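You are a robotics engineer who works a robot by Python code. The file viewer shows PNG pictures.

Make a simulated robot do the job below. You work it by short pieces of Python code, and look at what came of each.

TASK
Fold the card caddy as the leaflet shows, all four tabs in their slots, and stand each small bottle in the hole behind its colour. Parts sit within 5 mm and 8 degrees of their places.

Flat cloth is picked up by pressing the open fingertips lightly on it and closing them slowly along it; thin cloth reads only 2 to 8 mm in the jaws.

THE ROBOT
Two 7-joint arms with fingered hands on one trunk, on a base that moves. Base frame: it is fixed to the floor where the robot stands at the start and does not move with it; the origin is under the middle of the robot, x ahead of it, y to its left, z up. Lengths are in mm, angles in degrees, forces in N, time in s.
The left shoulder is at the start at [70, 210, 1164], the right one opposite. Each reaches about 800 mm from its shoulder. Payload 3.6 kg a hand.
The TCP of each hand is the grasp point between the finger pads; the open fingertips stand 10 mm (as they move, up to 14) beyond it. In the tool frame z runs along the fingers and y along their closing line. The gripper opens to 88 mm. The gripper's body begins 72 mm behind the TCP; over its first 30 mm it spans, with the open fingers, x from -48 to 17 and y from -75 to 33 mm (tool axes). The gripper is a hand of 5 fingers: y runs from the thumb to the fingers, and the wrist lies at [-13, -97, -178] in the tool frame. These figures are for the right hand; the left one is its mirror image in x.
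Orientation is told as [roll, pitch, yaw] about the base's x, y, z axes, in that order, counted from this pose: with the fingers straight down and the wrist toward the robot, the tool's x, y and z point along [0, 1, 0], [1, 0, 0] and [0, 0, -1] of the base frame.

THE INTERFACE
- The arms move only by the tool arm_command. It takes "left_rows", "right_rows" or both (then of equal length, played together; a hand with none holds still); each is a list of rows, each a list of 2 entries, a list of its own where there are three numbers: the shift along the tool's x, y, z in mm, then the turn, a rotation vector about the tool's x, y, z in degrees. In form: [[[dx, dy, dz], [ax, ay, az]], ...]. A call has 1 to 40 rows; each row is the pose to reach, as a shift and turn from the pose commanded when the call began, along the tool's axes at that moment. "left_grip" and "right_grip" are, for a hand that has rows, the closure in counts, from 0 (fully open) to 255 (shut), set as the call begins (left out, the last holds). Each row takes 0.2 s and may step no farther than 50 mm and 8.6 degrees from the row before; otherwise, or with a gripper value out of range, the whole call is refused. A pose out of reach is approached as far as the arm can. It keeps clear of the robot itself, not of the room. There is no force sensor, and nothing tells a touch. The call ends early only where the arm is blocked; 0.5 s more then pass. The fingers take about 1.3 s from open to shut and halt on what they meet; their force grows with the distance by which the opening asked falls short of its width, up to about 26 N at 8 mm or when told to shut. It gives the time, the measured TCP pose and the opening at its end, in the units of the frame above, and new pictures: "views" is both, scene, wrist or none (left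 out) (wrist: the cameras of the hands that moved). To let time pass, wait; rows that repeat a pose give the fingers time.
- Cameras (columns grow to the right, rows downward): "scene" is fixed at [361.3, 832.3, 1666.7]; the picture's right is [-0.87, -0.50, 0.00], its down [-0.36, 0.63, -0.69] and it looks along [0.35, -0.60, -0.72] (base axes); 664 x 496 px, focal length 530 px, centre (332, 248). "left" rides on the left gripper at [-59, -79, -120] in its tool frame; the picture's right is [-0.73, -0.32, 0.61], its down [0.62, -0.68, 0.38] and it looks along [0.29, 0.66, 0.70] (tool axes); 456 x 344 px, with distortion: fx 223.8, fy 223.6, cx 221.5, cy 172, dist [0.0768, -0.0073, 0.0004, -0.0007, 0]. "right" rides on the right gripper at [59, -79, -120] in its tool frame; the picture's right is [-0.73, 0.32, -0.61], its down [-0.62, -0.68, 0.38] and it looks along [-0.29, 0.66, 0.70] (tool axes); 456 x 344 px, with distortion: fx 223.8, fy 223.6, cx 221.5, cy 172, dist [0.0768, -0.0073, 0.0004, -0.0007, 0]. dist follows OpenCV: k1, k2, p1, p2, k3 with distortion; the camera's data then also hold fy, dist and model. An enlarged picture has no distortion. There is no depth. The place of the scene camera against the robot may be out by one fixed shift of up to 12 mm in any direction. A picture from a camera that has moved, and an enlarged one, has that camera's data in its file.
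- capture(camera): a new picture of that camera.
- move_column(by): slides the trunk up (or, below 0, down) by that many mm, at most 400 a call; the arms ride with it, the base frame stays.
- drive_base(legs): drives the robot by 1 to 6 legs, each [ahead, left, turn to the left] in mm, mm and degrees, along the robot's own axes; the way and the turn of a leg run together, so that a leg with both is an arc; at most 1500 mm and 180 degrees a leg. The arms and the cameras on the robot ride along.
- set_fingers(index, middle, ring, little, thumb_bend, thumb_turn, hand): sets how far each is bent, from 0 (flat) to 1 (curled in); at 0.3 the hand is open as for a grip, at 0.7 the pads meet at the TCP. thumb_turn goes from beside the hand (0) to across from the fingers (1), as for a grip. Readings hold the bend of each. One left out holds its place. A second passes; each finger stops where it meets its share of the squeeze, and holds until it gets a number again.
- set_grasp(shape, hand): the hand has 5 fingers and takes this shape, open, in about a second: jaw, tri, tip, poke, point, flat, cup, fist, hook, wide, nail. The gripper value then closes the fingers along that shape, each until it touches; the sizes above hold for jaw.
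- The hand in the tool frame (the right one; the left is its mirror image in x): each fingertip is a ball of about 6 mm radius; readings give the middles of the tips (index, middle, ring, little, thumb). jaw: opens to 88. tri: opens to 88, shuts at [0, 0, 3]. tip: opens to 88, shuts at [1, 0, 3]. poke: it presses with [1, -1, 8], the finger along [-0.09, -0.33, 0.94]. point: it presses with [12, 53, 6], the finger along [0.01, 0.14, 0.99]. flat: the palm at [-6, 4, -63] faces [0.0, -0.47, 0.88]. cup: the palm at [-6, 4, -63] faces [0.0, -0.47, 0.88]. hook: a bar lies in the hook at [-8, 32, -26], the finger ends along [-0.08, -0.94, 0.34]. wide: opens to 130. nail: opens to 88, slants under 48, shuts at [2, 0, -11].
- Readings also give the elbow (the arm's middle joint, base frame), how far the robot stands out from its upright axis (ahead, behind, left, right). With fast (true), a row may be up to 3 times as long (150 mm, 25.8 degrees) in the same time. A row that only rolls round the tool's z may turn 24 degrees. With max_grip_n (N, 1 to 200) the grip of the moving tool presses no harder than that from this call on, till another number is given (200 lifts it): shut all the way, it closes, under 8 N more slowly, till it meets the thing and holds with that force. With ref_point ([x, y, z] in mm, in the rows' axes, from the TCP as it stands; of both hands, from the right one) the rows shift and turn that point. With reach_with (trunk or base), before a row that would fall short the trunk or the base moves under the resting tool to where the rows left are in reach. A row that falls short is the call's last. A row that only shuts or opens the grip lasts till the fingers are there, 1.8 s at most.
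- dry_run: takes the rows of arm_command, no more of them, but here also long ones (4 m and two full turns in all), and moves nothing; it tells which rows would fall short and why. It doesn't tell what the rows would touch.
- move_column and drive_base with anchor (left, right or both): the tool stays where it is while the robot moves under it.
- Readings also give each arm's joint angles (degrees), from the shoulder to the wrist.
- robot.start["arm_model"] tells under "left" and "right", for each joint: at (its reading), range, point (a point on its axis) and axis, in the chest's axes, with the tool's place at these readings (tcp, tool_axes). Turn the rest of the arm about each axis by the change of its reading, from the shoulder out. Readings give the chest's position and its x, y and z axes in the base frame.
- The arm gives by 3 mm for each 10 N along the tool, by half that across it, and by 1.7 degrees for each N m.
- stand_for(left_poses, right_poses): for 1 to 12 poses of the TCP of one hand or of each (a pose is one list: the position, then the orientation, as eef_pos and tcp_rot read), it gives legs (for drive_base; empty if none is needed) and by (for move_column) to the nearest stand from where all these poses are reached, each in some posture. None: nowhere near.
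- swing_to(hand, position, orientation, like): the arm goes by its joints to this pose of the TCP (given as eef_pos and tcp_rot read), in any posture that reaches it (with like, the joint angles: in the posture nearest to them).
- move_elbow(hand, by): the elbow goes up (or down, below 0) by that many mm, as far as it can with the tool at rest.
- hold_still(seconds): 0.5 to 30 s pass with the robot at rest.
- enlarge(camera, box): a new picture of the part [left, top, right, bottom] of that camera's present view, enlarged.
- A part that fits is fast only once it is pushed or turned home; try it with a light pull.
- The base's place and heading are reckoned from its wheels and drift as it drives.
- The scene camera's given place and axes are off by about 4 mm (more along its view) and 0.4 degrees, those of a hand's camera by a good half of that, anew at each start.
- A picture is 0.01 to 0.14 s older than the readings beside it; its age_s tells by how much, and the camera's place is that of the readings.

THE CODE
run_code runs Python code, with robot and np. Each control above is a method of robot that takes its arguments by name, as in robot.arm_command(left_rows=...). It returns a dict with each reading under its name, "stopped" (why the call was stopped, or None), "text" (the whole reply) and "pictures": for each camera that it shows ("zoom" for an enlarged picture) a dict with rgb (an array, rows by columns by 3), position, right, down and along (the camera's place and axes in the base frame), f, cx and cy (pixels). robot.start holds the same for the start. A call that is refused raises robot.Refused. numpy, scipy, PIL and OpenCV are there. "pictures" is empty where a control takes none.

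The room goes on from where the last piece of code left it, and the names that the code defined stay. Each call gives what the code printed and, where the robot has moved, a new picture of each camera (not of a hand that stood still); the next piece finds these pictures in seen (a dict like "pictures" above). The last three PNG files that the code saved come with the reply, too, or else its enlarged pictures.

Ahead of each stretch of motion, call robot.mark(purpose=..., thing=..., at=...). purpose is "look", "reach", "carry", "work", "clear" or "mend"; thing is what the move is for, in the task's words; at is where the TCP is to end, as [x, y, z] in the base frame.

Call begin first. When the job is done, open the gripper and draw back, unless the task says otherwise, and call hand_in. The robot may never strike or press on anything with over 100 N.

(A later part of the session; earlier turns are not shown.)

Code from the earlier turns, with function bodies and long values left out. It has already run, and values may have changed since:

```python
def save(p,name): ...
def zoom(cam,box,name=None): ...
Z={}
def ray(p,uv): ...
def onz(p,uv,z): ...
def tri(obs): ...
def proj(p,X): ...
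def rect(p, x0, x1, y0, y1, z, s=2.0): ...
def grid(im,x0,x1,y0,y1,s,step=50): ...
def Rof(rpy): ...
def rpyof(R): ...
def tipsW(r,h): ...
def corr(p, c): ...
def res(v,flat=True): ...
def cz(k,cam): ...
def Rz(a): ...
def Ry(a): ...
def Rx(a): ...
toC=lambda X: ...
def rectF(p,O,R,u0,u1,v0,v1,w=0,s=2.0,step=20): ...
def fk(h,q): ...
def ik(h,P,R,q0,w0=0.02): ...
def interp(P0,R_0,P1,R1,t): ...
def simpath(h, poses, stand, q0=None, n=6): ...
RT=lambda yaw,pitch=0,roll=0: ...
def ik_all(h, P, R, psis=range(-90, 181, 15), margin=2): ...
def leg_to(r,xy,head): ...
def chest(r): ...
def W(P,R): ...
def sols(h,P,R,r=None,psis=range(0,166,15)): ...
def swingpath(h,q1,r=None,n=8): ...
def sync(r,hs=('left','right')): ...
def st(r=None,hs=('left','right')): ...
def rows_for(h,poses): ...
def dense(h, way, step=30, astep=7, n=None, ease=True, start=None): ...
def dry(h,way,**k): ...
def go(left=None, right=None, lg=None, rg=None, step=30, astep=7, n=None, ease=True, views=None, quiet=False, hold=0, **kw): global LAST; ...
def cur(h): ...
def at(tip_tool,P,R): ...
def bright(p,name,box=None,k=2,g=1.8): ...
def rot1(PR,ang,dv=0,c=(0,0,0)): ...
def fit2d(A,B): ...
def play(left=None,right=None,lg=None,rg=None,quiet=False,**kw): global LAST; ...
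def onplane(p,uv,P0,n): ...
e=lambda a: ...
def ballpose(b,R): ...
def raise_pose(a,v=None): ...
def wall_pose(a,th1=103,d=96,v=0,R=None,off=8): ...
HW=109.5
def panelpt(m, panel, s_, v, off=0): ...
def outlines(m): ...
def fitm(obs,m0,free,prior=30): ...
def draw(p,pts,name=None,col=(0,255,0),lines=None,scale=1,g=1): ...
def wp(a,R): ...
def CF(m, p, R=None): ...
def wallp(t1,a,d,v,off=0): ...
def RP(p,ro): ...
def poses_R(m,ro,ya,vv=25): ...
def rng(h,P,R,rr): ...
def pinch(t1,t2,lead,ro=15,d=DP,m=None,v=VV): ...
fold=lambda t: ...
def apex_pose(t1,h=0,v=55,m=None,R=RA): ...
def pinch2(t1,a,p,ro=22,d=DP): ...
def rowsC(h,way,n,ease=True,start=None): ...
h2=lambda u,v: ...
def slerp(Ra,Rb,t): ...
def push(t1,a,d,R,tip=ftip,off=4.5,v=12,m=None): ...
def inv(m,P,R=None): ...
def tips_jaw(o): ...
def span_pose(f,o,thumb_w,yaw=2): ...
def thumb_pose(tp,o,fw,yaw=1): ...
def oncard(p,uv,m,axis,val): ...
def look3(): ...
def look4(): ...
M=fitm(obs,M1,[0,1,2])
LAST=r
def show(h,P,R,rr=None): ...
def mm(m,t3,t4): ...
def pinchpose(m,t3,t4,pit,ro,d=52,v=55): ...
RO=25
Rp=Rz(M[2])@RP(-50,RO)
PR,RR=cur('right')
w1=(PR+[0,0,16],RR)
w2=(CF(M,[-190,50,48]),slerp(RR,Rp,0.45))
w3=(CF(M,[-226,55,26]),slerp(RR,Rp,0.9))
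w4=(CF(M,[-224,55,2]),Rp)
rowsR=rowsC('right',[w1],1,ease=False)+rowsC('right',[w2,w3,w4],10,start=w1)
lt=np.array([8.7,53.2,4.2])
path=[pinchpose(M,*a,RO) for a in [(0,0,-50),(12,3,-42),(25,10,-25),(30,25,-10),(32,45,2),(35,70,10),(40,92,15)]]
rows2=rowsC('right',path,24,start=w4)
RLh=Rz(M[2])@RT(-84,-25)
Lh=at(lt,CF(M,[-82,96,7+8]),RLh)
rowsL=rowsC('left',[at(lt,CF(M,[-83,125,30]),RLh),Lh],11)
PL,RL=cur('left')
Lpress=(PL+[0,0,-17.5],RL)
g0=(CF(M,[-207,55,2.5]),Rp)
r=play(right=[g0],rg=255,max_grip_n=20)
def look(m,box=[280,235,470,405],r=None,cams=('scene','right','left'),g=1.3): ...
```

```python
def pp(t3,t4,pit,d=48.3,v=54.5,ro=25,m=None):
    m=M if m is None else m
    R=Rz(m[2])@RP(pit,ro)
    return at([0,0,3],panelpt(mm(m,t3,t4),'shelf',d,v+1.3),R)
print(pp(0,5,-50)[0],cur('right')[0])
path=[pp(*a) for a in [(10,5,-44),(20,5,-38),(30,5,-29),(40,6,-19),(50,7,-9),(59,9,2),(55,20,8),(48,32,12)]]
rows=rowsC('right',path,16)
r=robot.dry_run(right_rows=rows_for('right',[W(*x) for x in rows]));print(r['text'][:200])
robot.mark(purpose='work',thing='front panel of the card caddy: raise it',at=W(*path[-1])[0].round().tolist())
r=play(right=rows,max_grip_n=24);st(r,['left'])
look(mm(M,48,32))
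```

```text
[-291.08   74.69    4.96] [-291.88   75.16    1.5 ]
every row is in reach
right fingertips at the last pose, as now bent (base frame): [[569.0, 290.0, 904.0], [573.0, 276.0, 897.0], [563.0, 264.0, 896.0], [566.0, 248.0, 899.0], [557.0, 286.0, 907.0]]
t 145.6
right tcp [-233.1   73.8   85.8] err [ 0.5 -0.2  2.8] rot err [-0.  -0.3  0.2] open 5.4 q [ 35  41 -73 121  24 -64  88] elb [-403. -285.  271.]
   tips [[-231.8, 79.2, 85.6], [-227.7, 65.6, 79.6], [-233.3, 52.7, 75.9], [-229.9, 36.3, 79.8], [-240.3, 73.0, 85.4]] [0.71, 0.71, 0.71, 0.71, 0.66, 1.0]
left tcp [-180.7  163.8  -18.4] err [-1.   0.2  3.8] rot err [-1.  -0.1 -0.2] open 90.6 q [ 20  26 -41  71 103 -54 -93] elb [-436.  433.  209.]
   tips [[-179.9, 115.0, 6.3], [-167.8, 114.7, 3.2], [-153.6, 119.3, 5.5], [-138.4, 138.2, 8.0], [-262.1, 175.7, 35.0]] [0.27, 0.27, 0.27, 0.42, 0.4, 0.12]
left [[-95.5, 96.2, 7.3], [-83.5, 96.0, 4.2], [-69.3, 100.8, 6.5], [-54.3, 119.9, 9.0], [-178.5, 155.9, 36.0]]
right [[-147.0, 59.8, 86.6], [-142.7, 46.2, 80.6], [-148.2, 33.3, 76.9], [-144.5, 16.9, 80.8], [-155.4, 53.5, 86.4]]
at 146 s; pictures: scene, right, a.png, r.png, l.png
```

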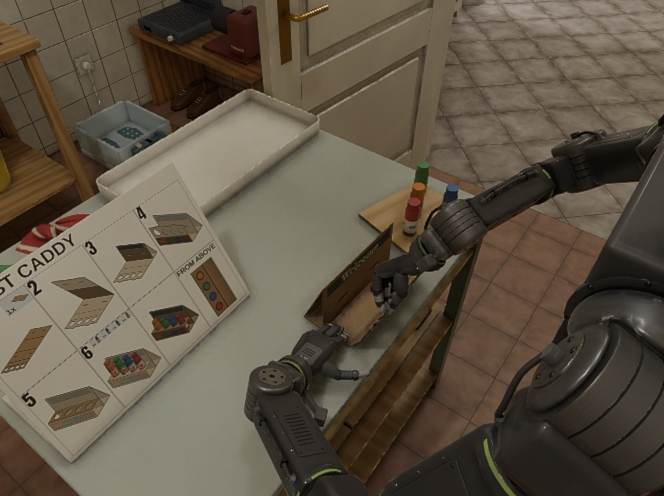

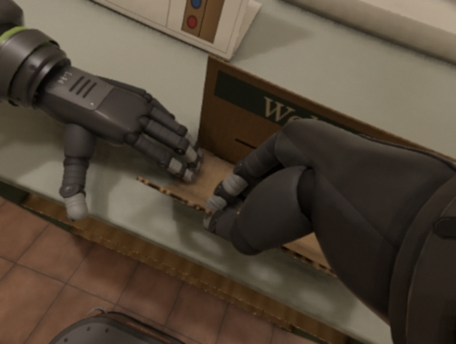

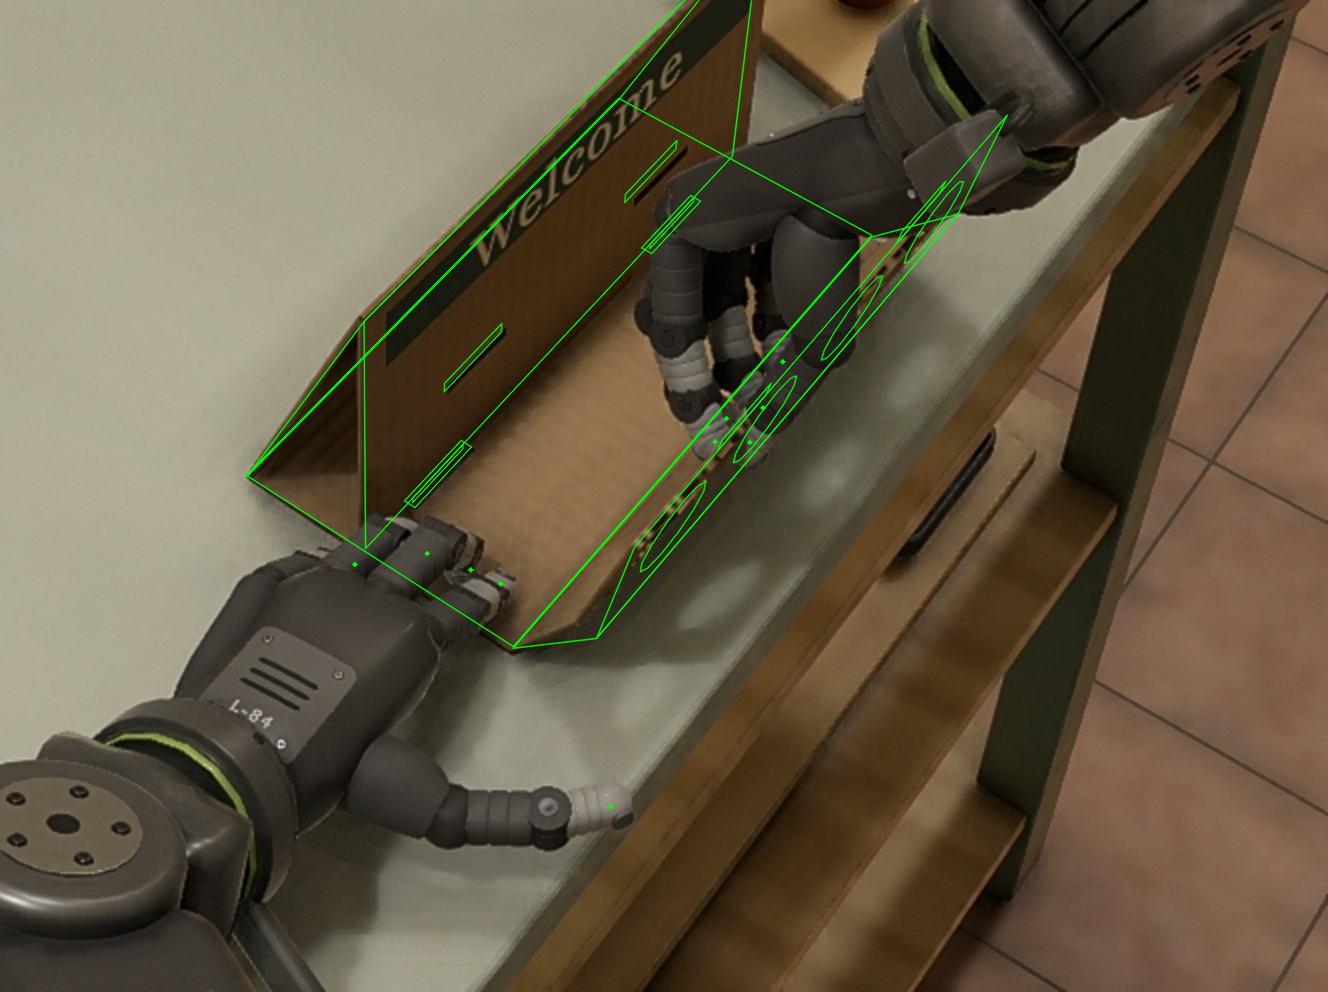

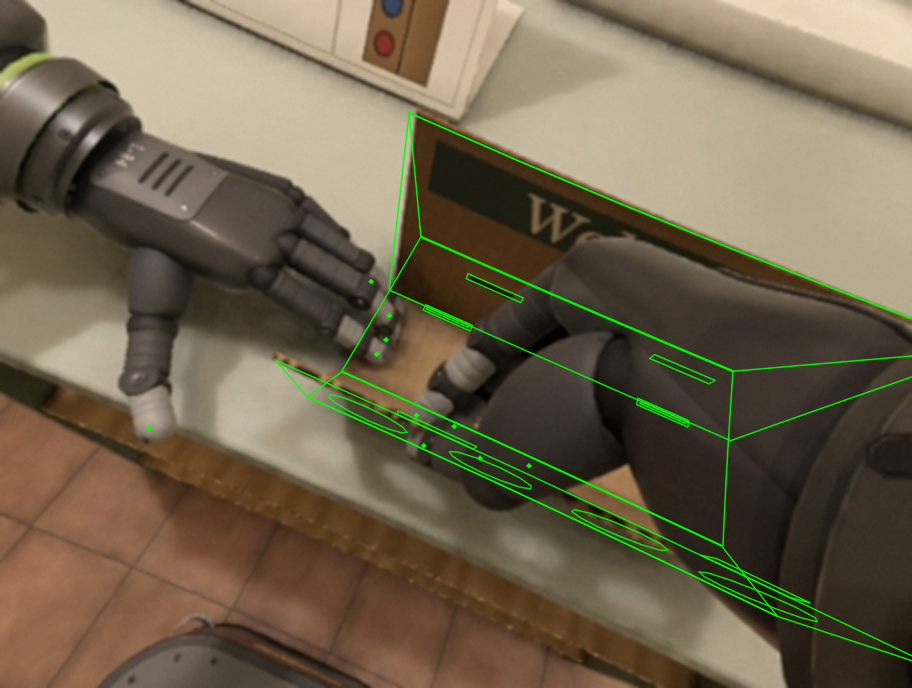

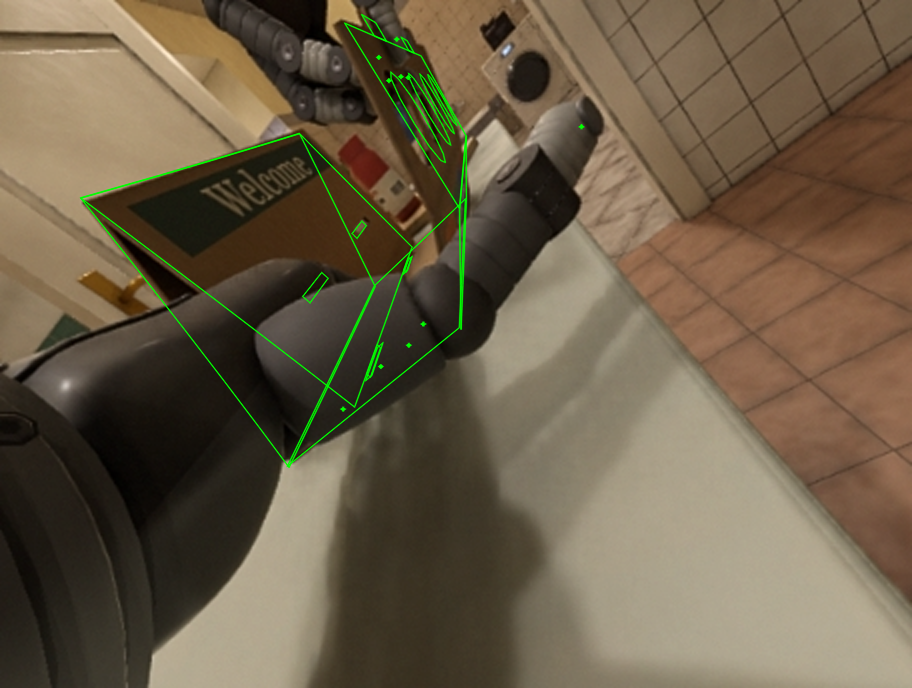

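```python
ps=cz('a','scene');pr=cz('r1','right');pl=cz('l1','left')
obs=[(ps,h2(360,319),'back',130.5,HW),(ps,h2(247,478),'base',0,HW),(ps,h2(688,146),'wall',74.8,-67.5,1),(ps,h2(506,330),'wall',74.8,36,1),(ps,h2(514,651),'base',110.5,HW),(ps,h2(591,630),'front',45.5,HW),(ps,h2(636,545),'shelf',58,HW),
 (pr,h2(275,355),'shelf',58,HW),(pl,h2(338,19),'shelf',58,HW),(pl,h2(81,199),'back',130.5,HW),(pl,h2(300,131),'back',130.5,-HW)]
Mf=fitm(obs,mm(M,50,28),[0,1,2,5,6])
M=mm(Mf,0,0)
path=[pp(*a) for a in [(44,44,14),(40,58,15),(38,76,15),(40,94,15)]]
print(np.round(cur('right')[0],1),[np.round(x[0],1) for x in path])
rows=rowsC('right',path,10)
r=robot.dry_run(right_rows=rows_for('right',[W(*x) for x in rows]));print(r['text'][:100])
robot.mark(purpose='work',thing='shelf panel of the card caddy: fold it',at=W(*path[-1])[0].round().tolist())
r=play(right=rows);st(r,['left'])
look(mm(M,40,94))
```

```text
fit [-86.7  16.7  -1.3 112.8 157.2  51.8  26.2] max px 2.4
[-233.7   74.    83. ] [array([-229.8,   74.3,   81.5]), array([-223.4,   74.2,   78.7]), array([-211.5,   73.9,   73.8]), array([-196.6,   73.6,   65.6])]
every row is in reach
right fingertips at the last pose, as now bent (base frame): [[603.0, 284.0, 8
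t 148.3
right tcp [-197.3   70.8   69.7] err [-0.7 -2.8  4.1] rot err [ 0.   0.7 -0. ] open 4.1 q [ 38  38 -72 110  33 -61  83] elb [-388. -271.  273.]
   tips [[-193.5, 77.2, 68.3], [-194.3, 62.8, 64.1], [-198.9, 50.7, 61.5], [-194.8, 34.8, 63.6], [-200.7, 72.6, 71.7]] [0.71, 0.71, 0.72, 0.71, 0.67, 1.0]
left tcp [-180.6  163.8  -18.8] err [-0.9  0.2  3.4] rot err [-0.8 -0.3  0.1] open 90.1 q [ 20  26 -41  70 102 -54 -93] elb [-435.  433.  211.]
   tips [[-180.2, 114.5, 4.6], [-165.2, 115.7, 4.4], [-153.3, 119.3, 5.0], [-138.3, 138.3, 7.6], [-262.3, 175.1, 34.4]] [0.26, 0.28, 0.27, 0.42, 0.4, 0.12]
left [[-95.6, 95.8, 5.6], [-80.7, 97.3, 5.4], [-68.8, 101.2, 6.0], [-54.2, 120.5, 8.6], [-178.9, 154.6, 35.4]]
right [[-108.1, 58.2, 69.3], [-108.6, 43.8, 65.1], [-112.9, 31.6, 62.5], [-108.4, 15.7, 64.6], [-115.1, 53.4, 72.7]]
at 148 s; pictures: scene, right, a.png, r.png, l.png
```

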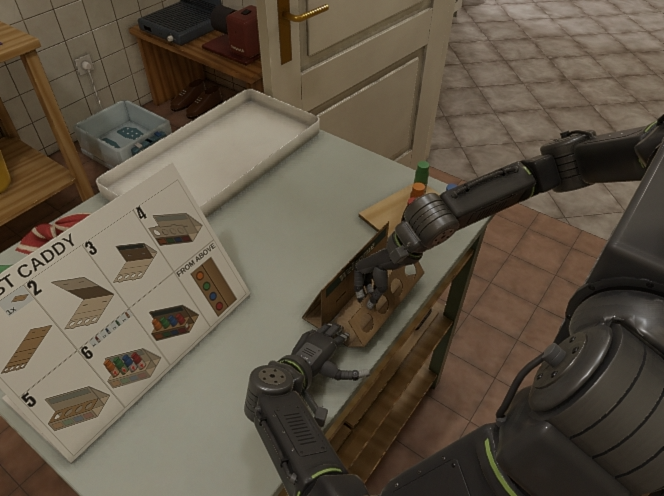

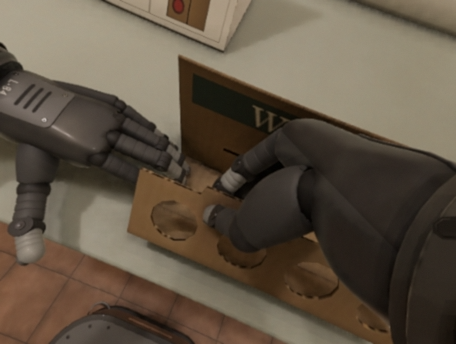

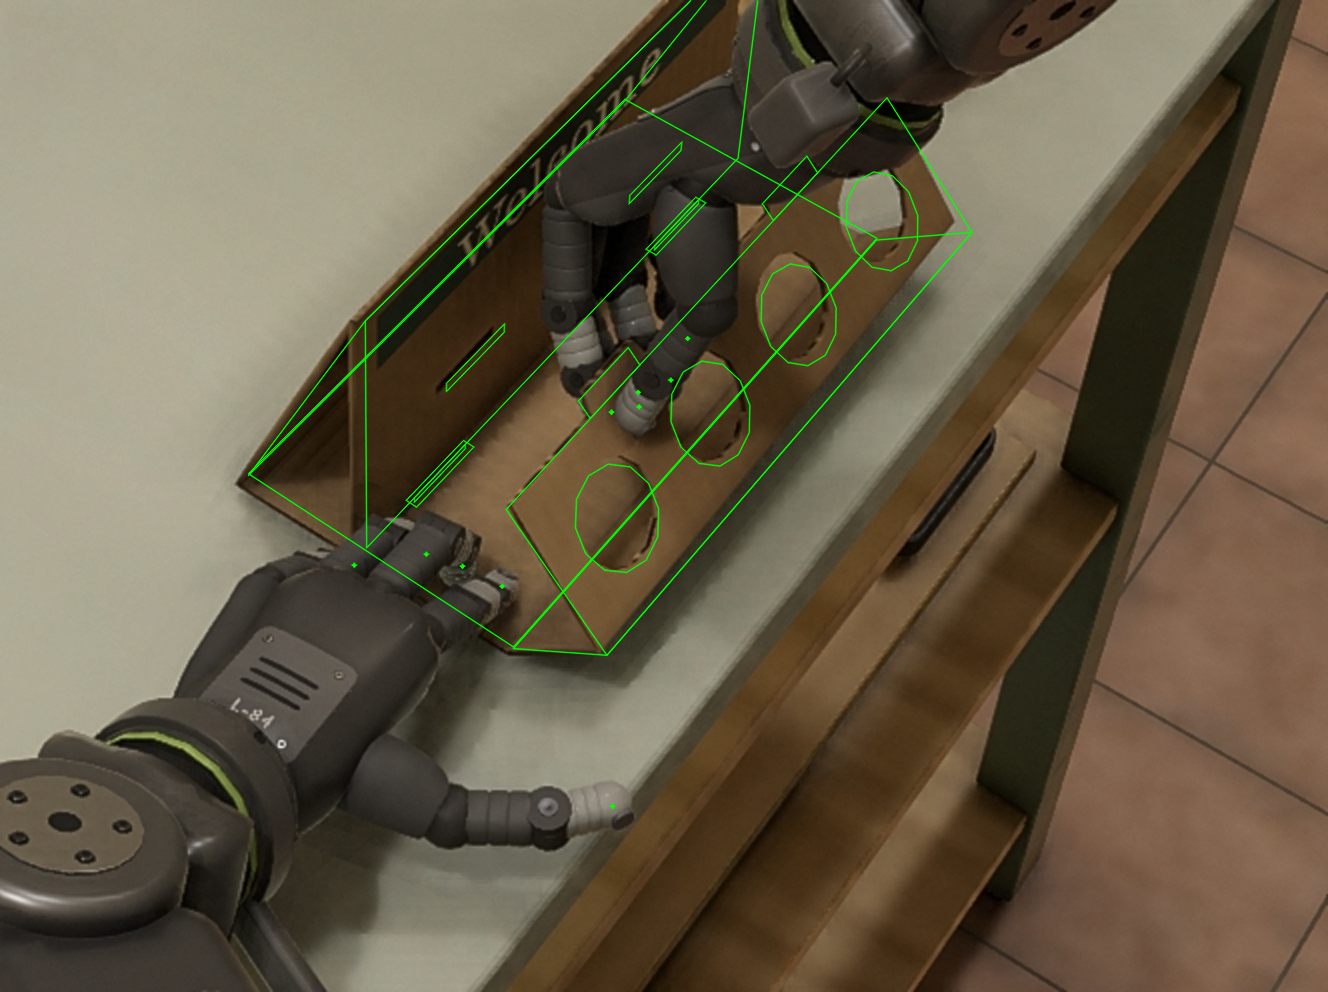

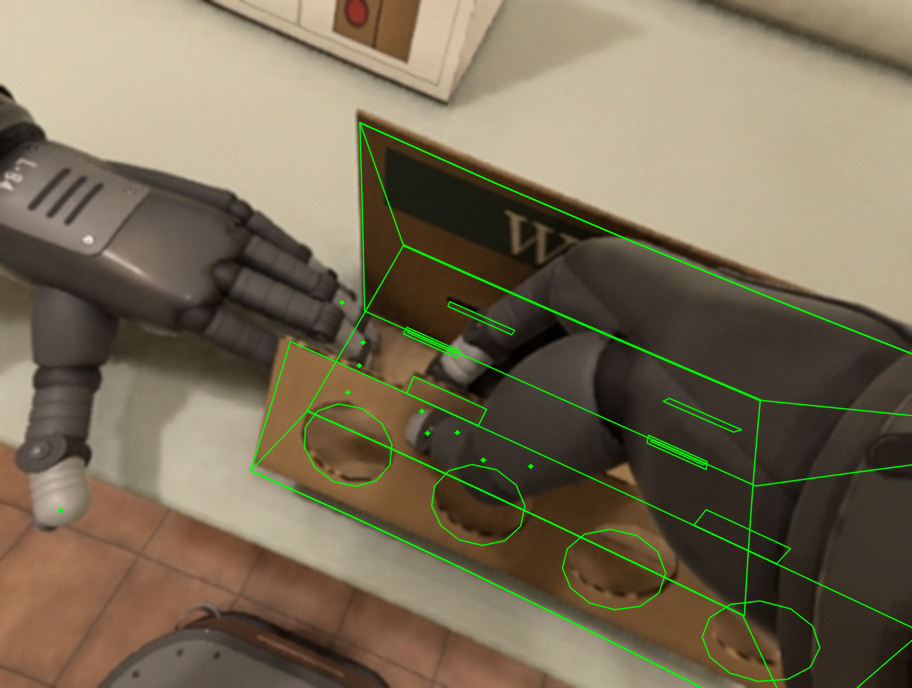

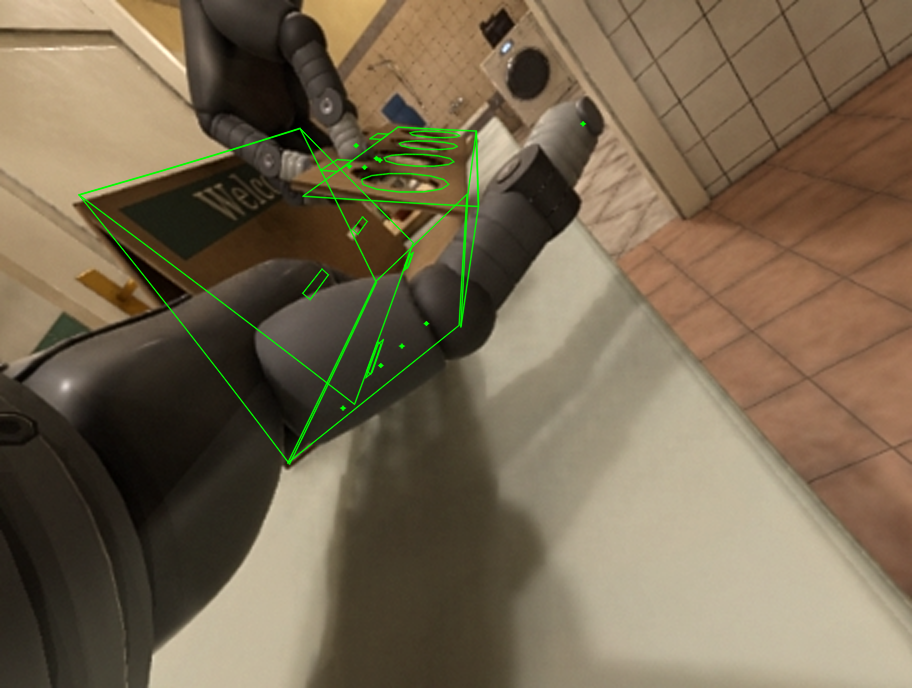

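```python
ps=cz('a','scene');pr=cz('r1','right');pl=cz('l1','left')
obs=[(ps,h2(351,322),'back',130.5,HW),(ps,h2(238,484),'base',0,HW),(ps,h2(438,393),'wall',74.8,67.5,1),(ps,h2(496,330),'wall',74.8,36,1),(ps,h2(510,654),'base',110.5,HW),(ps,h2(602,654),'front',45.5,HW),(ps,h2(506,511),'shelf',58,HW),(ps,h2(954,222),'front',45.5,-HW),
 (pr,h2(279,337),'shelf',58,HW),(pr,h2(357,111),'back',130.5,HW),(pl,h2(283,181),'shelf',58,HW),(pl,h2(73,204),'back',130.5,HW)]
Mf=fitm(obs,mm(M,40,94),[0,1,2,5,6])
M=mm(Mf,0,0)
def fp(u,w,pit,ro,o=88,v=59,m=None):
    m=M if m is None else m
    return at(tips_jaw(o)[0],CF(m,[u,v,w]),Rz(m[2])@RP(pit,ro))
print(np.round(inv(M,cur('right')[0]+cur('right')[1]@tips_jaw(4)[0]),1))
for ro in (10,15,20,25):
    print(ro,[rng('right',*fp(u,w,p,ro),LAST) for u,w,p in [(-210,64,-45),(-175,62,-45),(-140,85,-38),(-100,85,-30),(-65,53,-20)]])
```

```text
fit [-83.5  20.6  -0.3 112.8 157.2  42.3  86. ] max px 3.6
[-107.5   45.7   58. ]
10 ['0-0(1)', '0-15(2)', '0-30(3)', '0-45(4)', '0-75(6)']
15 ['0-15(2)', '0-30(3)', '0-45(4)', '0-60(5)', '0-90(7)']
20 ['0-15(2)', '0-30(3)', '0-45(4)', '0-75(6)', '0-105(8)']
25 ['0-30(3)', '0-45(4)', '0-60(5)', '0-75(6)', '0-120(9)']
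at 148 s; pictures: none, as the robot has not moved
```

```python
spec=[(-109,63,13,25,14,47),(-111,70,8,25,28,48),(-115,80,2,24,42,49),(-121,91,-5,24,56,50),(-131,101,-12,23,70,52),(-146,108,-19,23,84,54),(-166,109,-26,22,88,56),(-187,105,-33,21,88,57),(-203,94,-39,20,88,58),(-209,79,-43,20,88,59),(-209,70,-44,20,88,59)]
rows=[fp(u,w,p,ro,o,v) for u,w,p,ro,o,v in spec]
prev=cur('right')
for (P,R),s_ in zip(rows,spec):
    f,t=tips_jaw(s_[4])
    print(np.round(inv(M,P)),'step',round(np.linalg.norm(P-prev[0])),'thumb',np.round(inv(M,P+R@t)),'ring',np.round(inv(M,P+R@(f+[-14,0,-3]))),'little',np.round(inv(M,P+R@(f+[-27,0,-16]))),'knuckle',np.round(inv(M,P+R@np.array([-5,33,-72]))));prev=(P,R)
r=robot.dry_run(right_rows=rows_for('right',[W(*x) for x in rows]));print(r['text'][:100])
if r['text'].startswith('every row'):
    robot.mark(purpose='reach',thing='outer face of the shelf panel',at=W(*rows[-1])[0].round().tolist())
    r=play(right=rows,rg=0);st(r,['left'])
    look(mm(M,27,40))
```

```text
[-120.   53.   74.] step 10 thumb [-134.   55.   73.] ring [-110.   33.   60.] little [-108.   16.   66.] knuckle [-73.  18. 128.]
[-129.   54.   82.] step 13 thumb [-150.   56.   80.] ring [-111.   34.   67.] little [-111.   17.   73.] knuckle [-88.  19. 140.]
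[-142.   54.   91.] step 15 thumb [-169.   57.   87.] ring [-115.   35.   77.] little [-115.   18.   84.] knuckle [-106.   21.  153.]
[-156.   56.   97.] step 16 thumb [-189.   58.   90.] ring [-121.   36.   88.] little [-121.   19.   95.] knuckle [-128.   22.  164.]
[-173.   58.  100.] step 18 thumb [-212.   60.   89.] ring [-130.   38.   98.] little [-132.   21.  105.] knuckle [-154.   26.  170.]
[-193.   61.   98.] step 21 thumb [-238.   62.   81.] ring [-145.   40.  105.] little [-147.   23.  112.] knuckle [-183.   28.  170.]
[-213.   63.   92.] step 21 thumb [-257.   64.   70.] ring [-165.   42.  107.] little [-168.   25.  113.] knuckle [-212.   32.  165.]
[-232.   64.   82.] step 21 thumb [-273.   65.   55.] ring [-186.   43.  103.] little [-190.   26.  109.] knuckle [-240.   34.  155.]
[-245.   66.   67.] step 21 thumb [-283.   66.   35.] ring [-202.   44.   92.] little [-207.   27.   99.] knuckle [-261.   36.  139.]
[-249.   67.   49.] step 18 thumb [-285.   67.   14.] ring [-208.   45.   78.] little [-213.   28.   83.] knuckle [-270.   37.  120.]
[-248.   67.   39.] step 10 thumb [-283.   67.    4.] ring [-208.   45.   69.] little [-213.   28.   74.] knuckle [-271.   37.  110.]
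every row is in reach
right fingertips at the last pose, as now bent (base frame): [[472.0, 317.0, 8
t 151.2
right tcp [-331.3   87.7   38.5] err [ 0.3 -0.7  0.3] rot err [-0.1 -0.1  0.1] open 82.5 q [  3  34 -87 107 -84 -69 120] elb [-539. -253.  201.]
   tips [[-297.2, 93.2, 70.2], [-291.3, 79.9, 69.8], [-290.0, 66.4, 67.6], [-299.9, 48.7, 71.0], [-366.6, 88.7, 3.2]] [0.33, 0.3, 0.3, 0.34, 0.34, 0.98]
left tcp [-180.   162.3  -16.3] err [-0.3 -1.3  5.9] rot err [-1.1 -0.1  0.3] open 86.8 q [ 20  26 -41  71 103 -54 -93] elb [-438.  436.  212.]
   tips [[-183.7, 117.0, 3.1], [-166.1, 114.0, 3.0], [-152.5, 118.0, 7.7], [-137.5, 137.0, 10.2], [-261.6, 173.6, 37.1]] [0.3, 0.28, 0.27, 0.42, 0.4, 0.12]
left [[-100.6, 95.9, 4.1], [-83.1, 93.0, 4.0], [-69.5, 97.1, 8.7], [-54.6, 116.2, 11.2], [-178.8, 152.1, 38.1]]
right [[-214.0, 71.5, 71.2], [-208.1, 58.3, 70.8], [-206.7, 44.8, 68.6], [-216.5, 27.1, 72.0], [-283.4, 66.7, 4.2]]
at 151 s; pictures: scene, right, a.png, r.png, l.png
```

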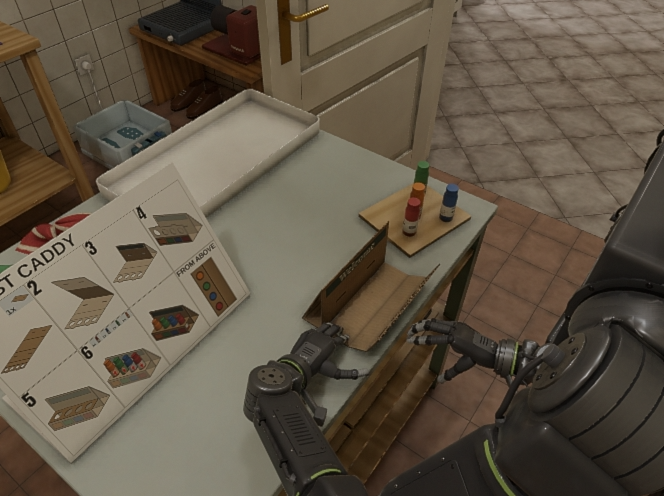

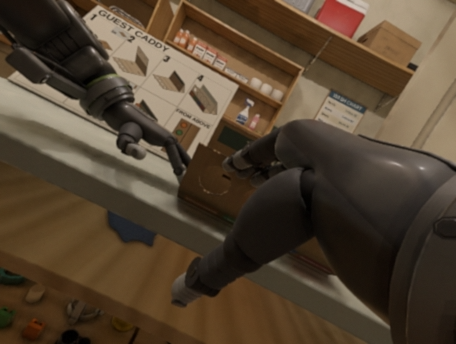

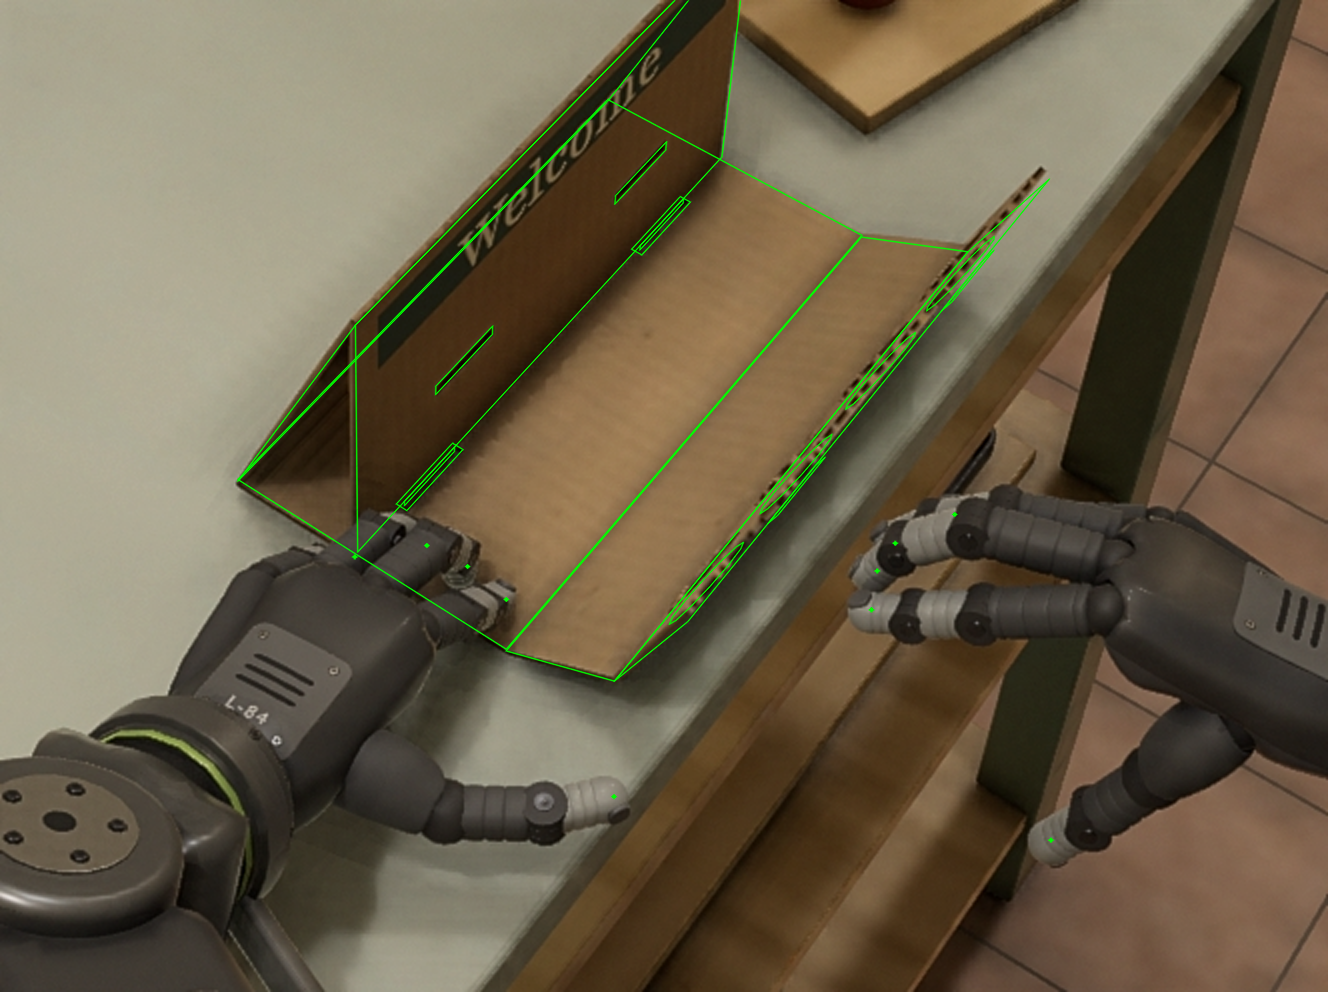

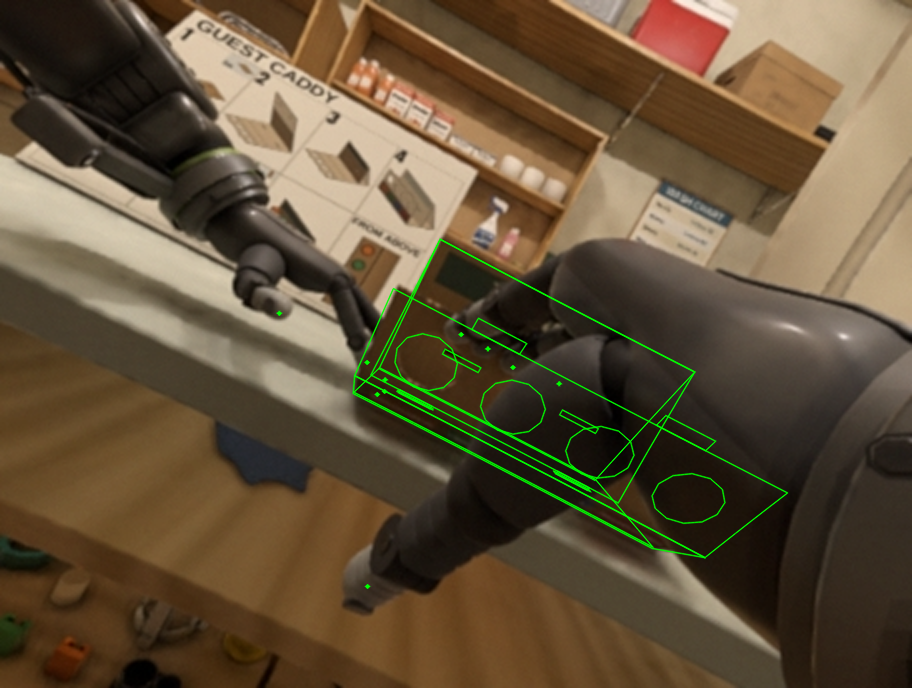

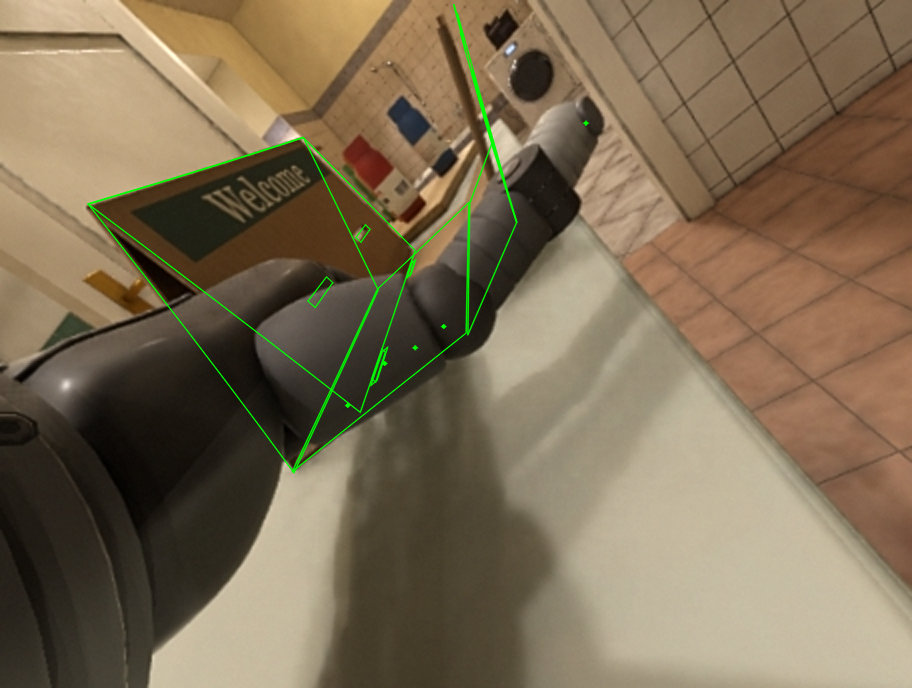

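```python
ps=cz('a','scene');pr=cz('r1','right');pl=cz('l1','left')
obs=[(ps,h2(351,322),'back',130.5,HW),(ps,h2(238,484),'base',0,HW),(ps,h2(437,393),'wall',74.8,67.5,1),(ps,h2(494,330),'wall',74.8,36,1),(ps,h2(507,651),'base',110.5,HW),(ps,h2(612,678),'front',45.5,HW),(ps,h2(1042,169),'shelf',58,-HW),(ps,h2(965,245),'front',45.5,-HW),(ps,h2(862,234),'base',110.5,-HW),
 (pr,h2(396,286),'shelf',58,HW),(pr,h2(440,238),'back',130.5,HW),(pl,h2(441,18),'shelf',58,HW),(pl,h2(87,205),'back',130.5,HW)]
Mf=fitm(obs,mm(M,30,40),[0,1,2,5,6]);M=mm(Mf,0,0)
Z['b']=zoom('right',[130,110,230,200]);pb=cz('b','right')
L=[[W(CF(M,x),np.eye(3))[0] for x in [[uu,60,44.4],[uu,109.5,44.4],[uu,109.5,1]]] for uu in (-96,-82)]
draw(pb,list(tipsW(LAST,'left')),'b.png',lines=L,scale=1.6,g=2)
Z['c']=zoom('scene',[310,310,365,360]);pc=cz('c','scene')
draw(pc,list(tipsW(LAST,'left')),'c.png',lines=L,scale=1.6,g=1.8)
```

```text
fit [-83.1  20.7  -0.2 112.8 157.2  28.6  41.1] max px 1.7
at 151 s; pictures: b.png, c.png
```

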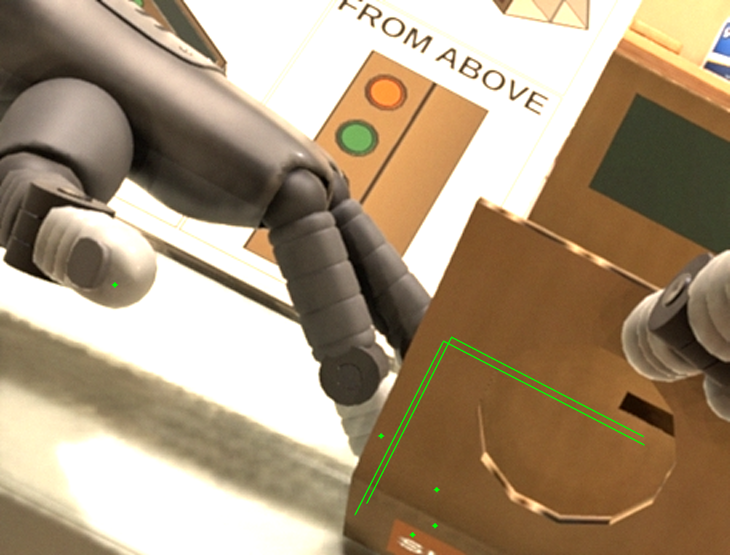

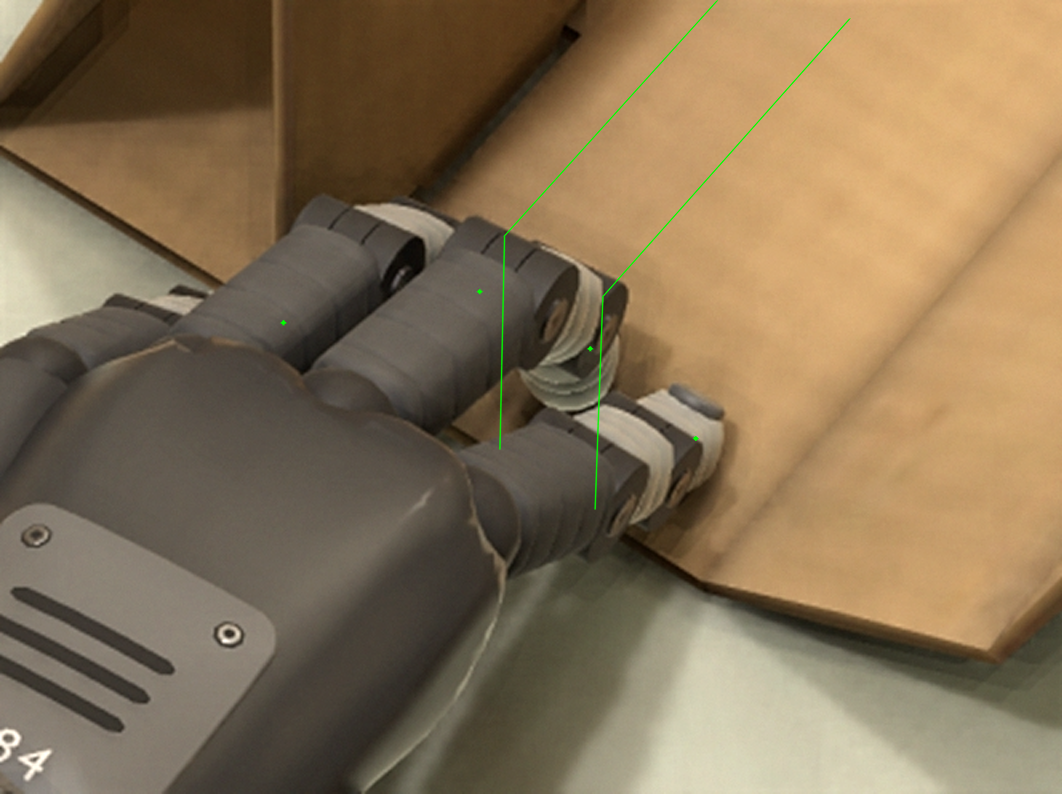

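```python
def push(t3,t4,d,off,pit,ro,v=59,m=None,o=88):
    m=M if m is None else m
    return at(tips_jaw(o)[0],panelpt(mm(m,t3,t4),'shelf',d,v,off),Rz(m[2])@RP(pit,ro))
spec=[(28.6,41,52,12,-44,18),(30,42,52,7.3,-44,17),(42,50,50.4,6.5,-41,15),(55,61,48.3,5.8,-36,13),(66,72,46.4,5.2,-31,12),(75,82,44.8,4.8,-26,11),(80,88,44,4.6,-22,10)]
path=[push(*s_) for s_ in spec]
rowsR=rowsC('right',path,17)
for P,R in rowsR:
    f,t=tips_jaw(88);print(np.round(inv(M,P+R@f)),'thumb',np.round(inv(M,P+R@t)))
PL,RL=cur('left');tipc=PL+RL@lt
Lroll=at(lt,tipc,RL@RT(0,-25).T@RT(0,-33))
print(np.round(Lroll[1],2),np.round(Rz(-0.7)@RT(-84,-33),2))
rowsL=rowsC('left',[Lroll],4)+[Lroll]*13
r=robot.dry_run(left_rows=rows_for('left',[W(*x) for x in rowsL]),right_rows=rows_for('right',[W(*x) for x in rowsR]));print(r['text'][:100])
```

```text
[-203.   59.   69.] thumb [-278.   67.    3.]
[-196.   59.   68.] thumb [-271.   67.    2.]
[-189.   59.   67.] thumb [-263.   67.    1.]
[-180.   59.   66.] thumb [-254.   67.    0.]
[-171.   59.   71.] thumb [-246.   67.    5.]
[-162.   59.   75.] thumb [-238.   67.   10.]
[-152.   59.   79.] thumb [-229.   67.   16.]
[-142.   59.   82.] thumb [-220.   67.   21.]
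[-130.   59.   82.] thumb [-211.   67.   24.]
[-119.   59.   83.] thumb [-202.   67.   28.]
[-108.   59.   80.] thumb [-193.   67.   28.]
[-98.  59.  76.] thumb [-185.   67.   28.]
[-91.  59.  72.] thumb [-180.   67.   27.]
[-85.  59.  68.] thumb [-175.   67.   25.]
[-81.  59.  64.] thumb [-172.   67.   25.]
[-79.  59.  61.] thumb [-171.   68.   24.]
[-76.  59.  58.] thumb [-169.   68.   24.]
[[ 1.    0.08  0.05]
 [ 0.09 -0.84 -0.54]
 [-0.    0.54 -0.84]] [[ 1.    0.08  0.05]
 [ 0.09 -0.84 -0.54]
 [ 0.    0.54 -0.84]]
every row is in reach
left fingertips at the last pose, as now bent (base frame): [[618.0, 323.0, 82
at 151 s; pictures: scene
```

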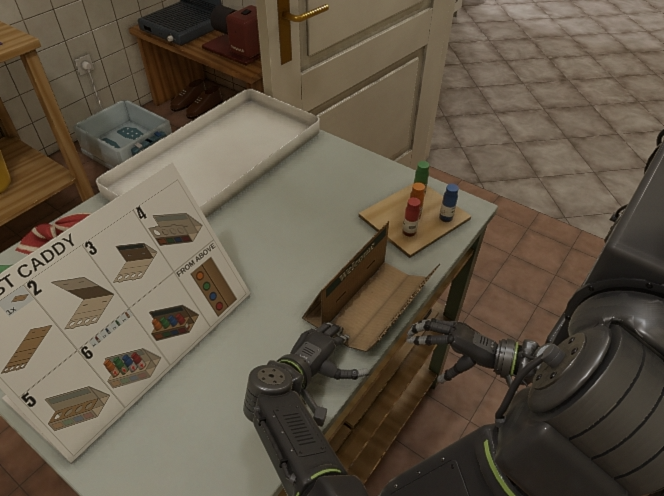

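```python
robot.mark(purpose='work',thing='shelf panel: fold it over toward the wall slots',at=W(*path[-1])[0].round().tolist())
r=play(rowsL,rowsR)
look(mm(M,80,88),box=[285,225,445,375])
```

```text
t 155.5
left tcp [-179.6  161.1  -25.6] err [-0.3  0.6  3.4] rot err [-0.7 -0.3 -0. ] open 92.0 q [  19   22  -36   61  110  -60 -105] elb [-436.  414.  200.]
   tips [[-178.7, 115.3, 4.0], [-164.7, 116.0, 4.0], [-152.9, 120.2, 4.5], [-137.8, 139.4, 4.7], [-262.0, 179.7, 24.4]] [0.25, 0.27, 0.27, 0.42, 0.4, 0.12]
right tcp [-205.2   87.1   44.5] err [ 1.6 -1.3  2.2] rot err [-0.4 -0.6  0.3] open 82.6 q [ 17  29 -73 111 -33 -66  88] elb [-464. -225.  204.]
   tips [[-161.4, 92.6, 60.6], [-155.7, 78.7, 60.1], [-156.8, 64.8, 61.2], [-166.2, 49.5, 70.4], [-250.9, 87.6, 24.4]] [0.32, 0.29, 0.3, 0.32, 0.34, 0.97]
left [[-95.8, 94.3, 5.0], [-81.8, 95.1, 5.0], [-70.1, 99.4, 5.5], [-55.1, 118.5, 5.7], [-179.4, 158.5, 25.4]]
right [[-78.5, 71.7, 61.6], [-72.8, 57.8, 61.1], [-73.8, 43.9, 62.2], [-83.1, 28.5, 71.4], [-168.0, 66.4, 25.4]]
at 156 s; pictures: scene, right, left, a.png, r.png, l.png
```

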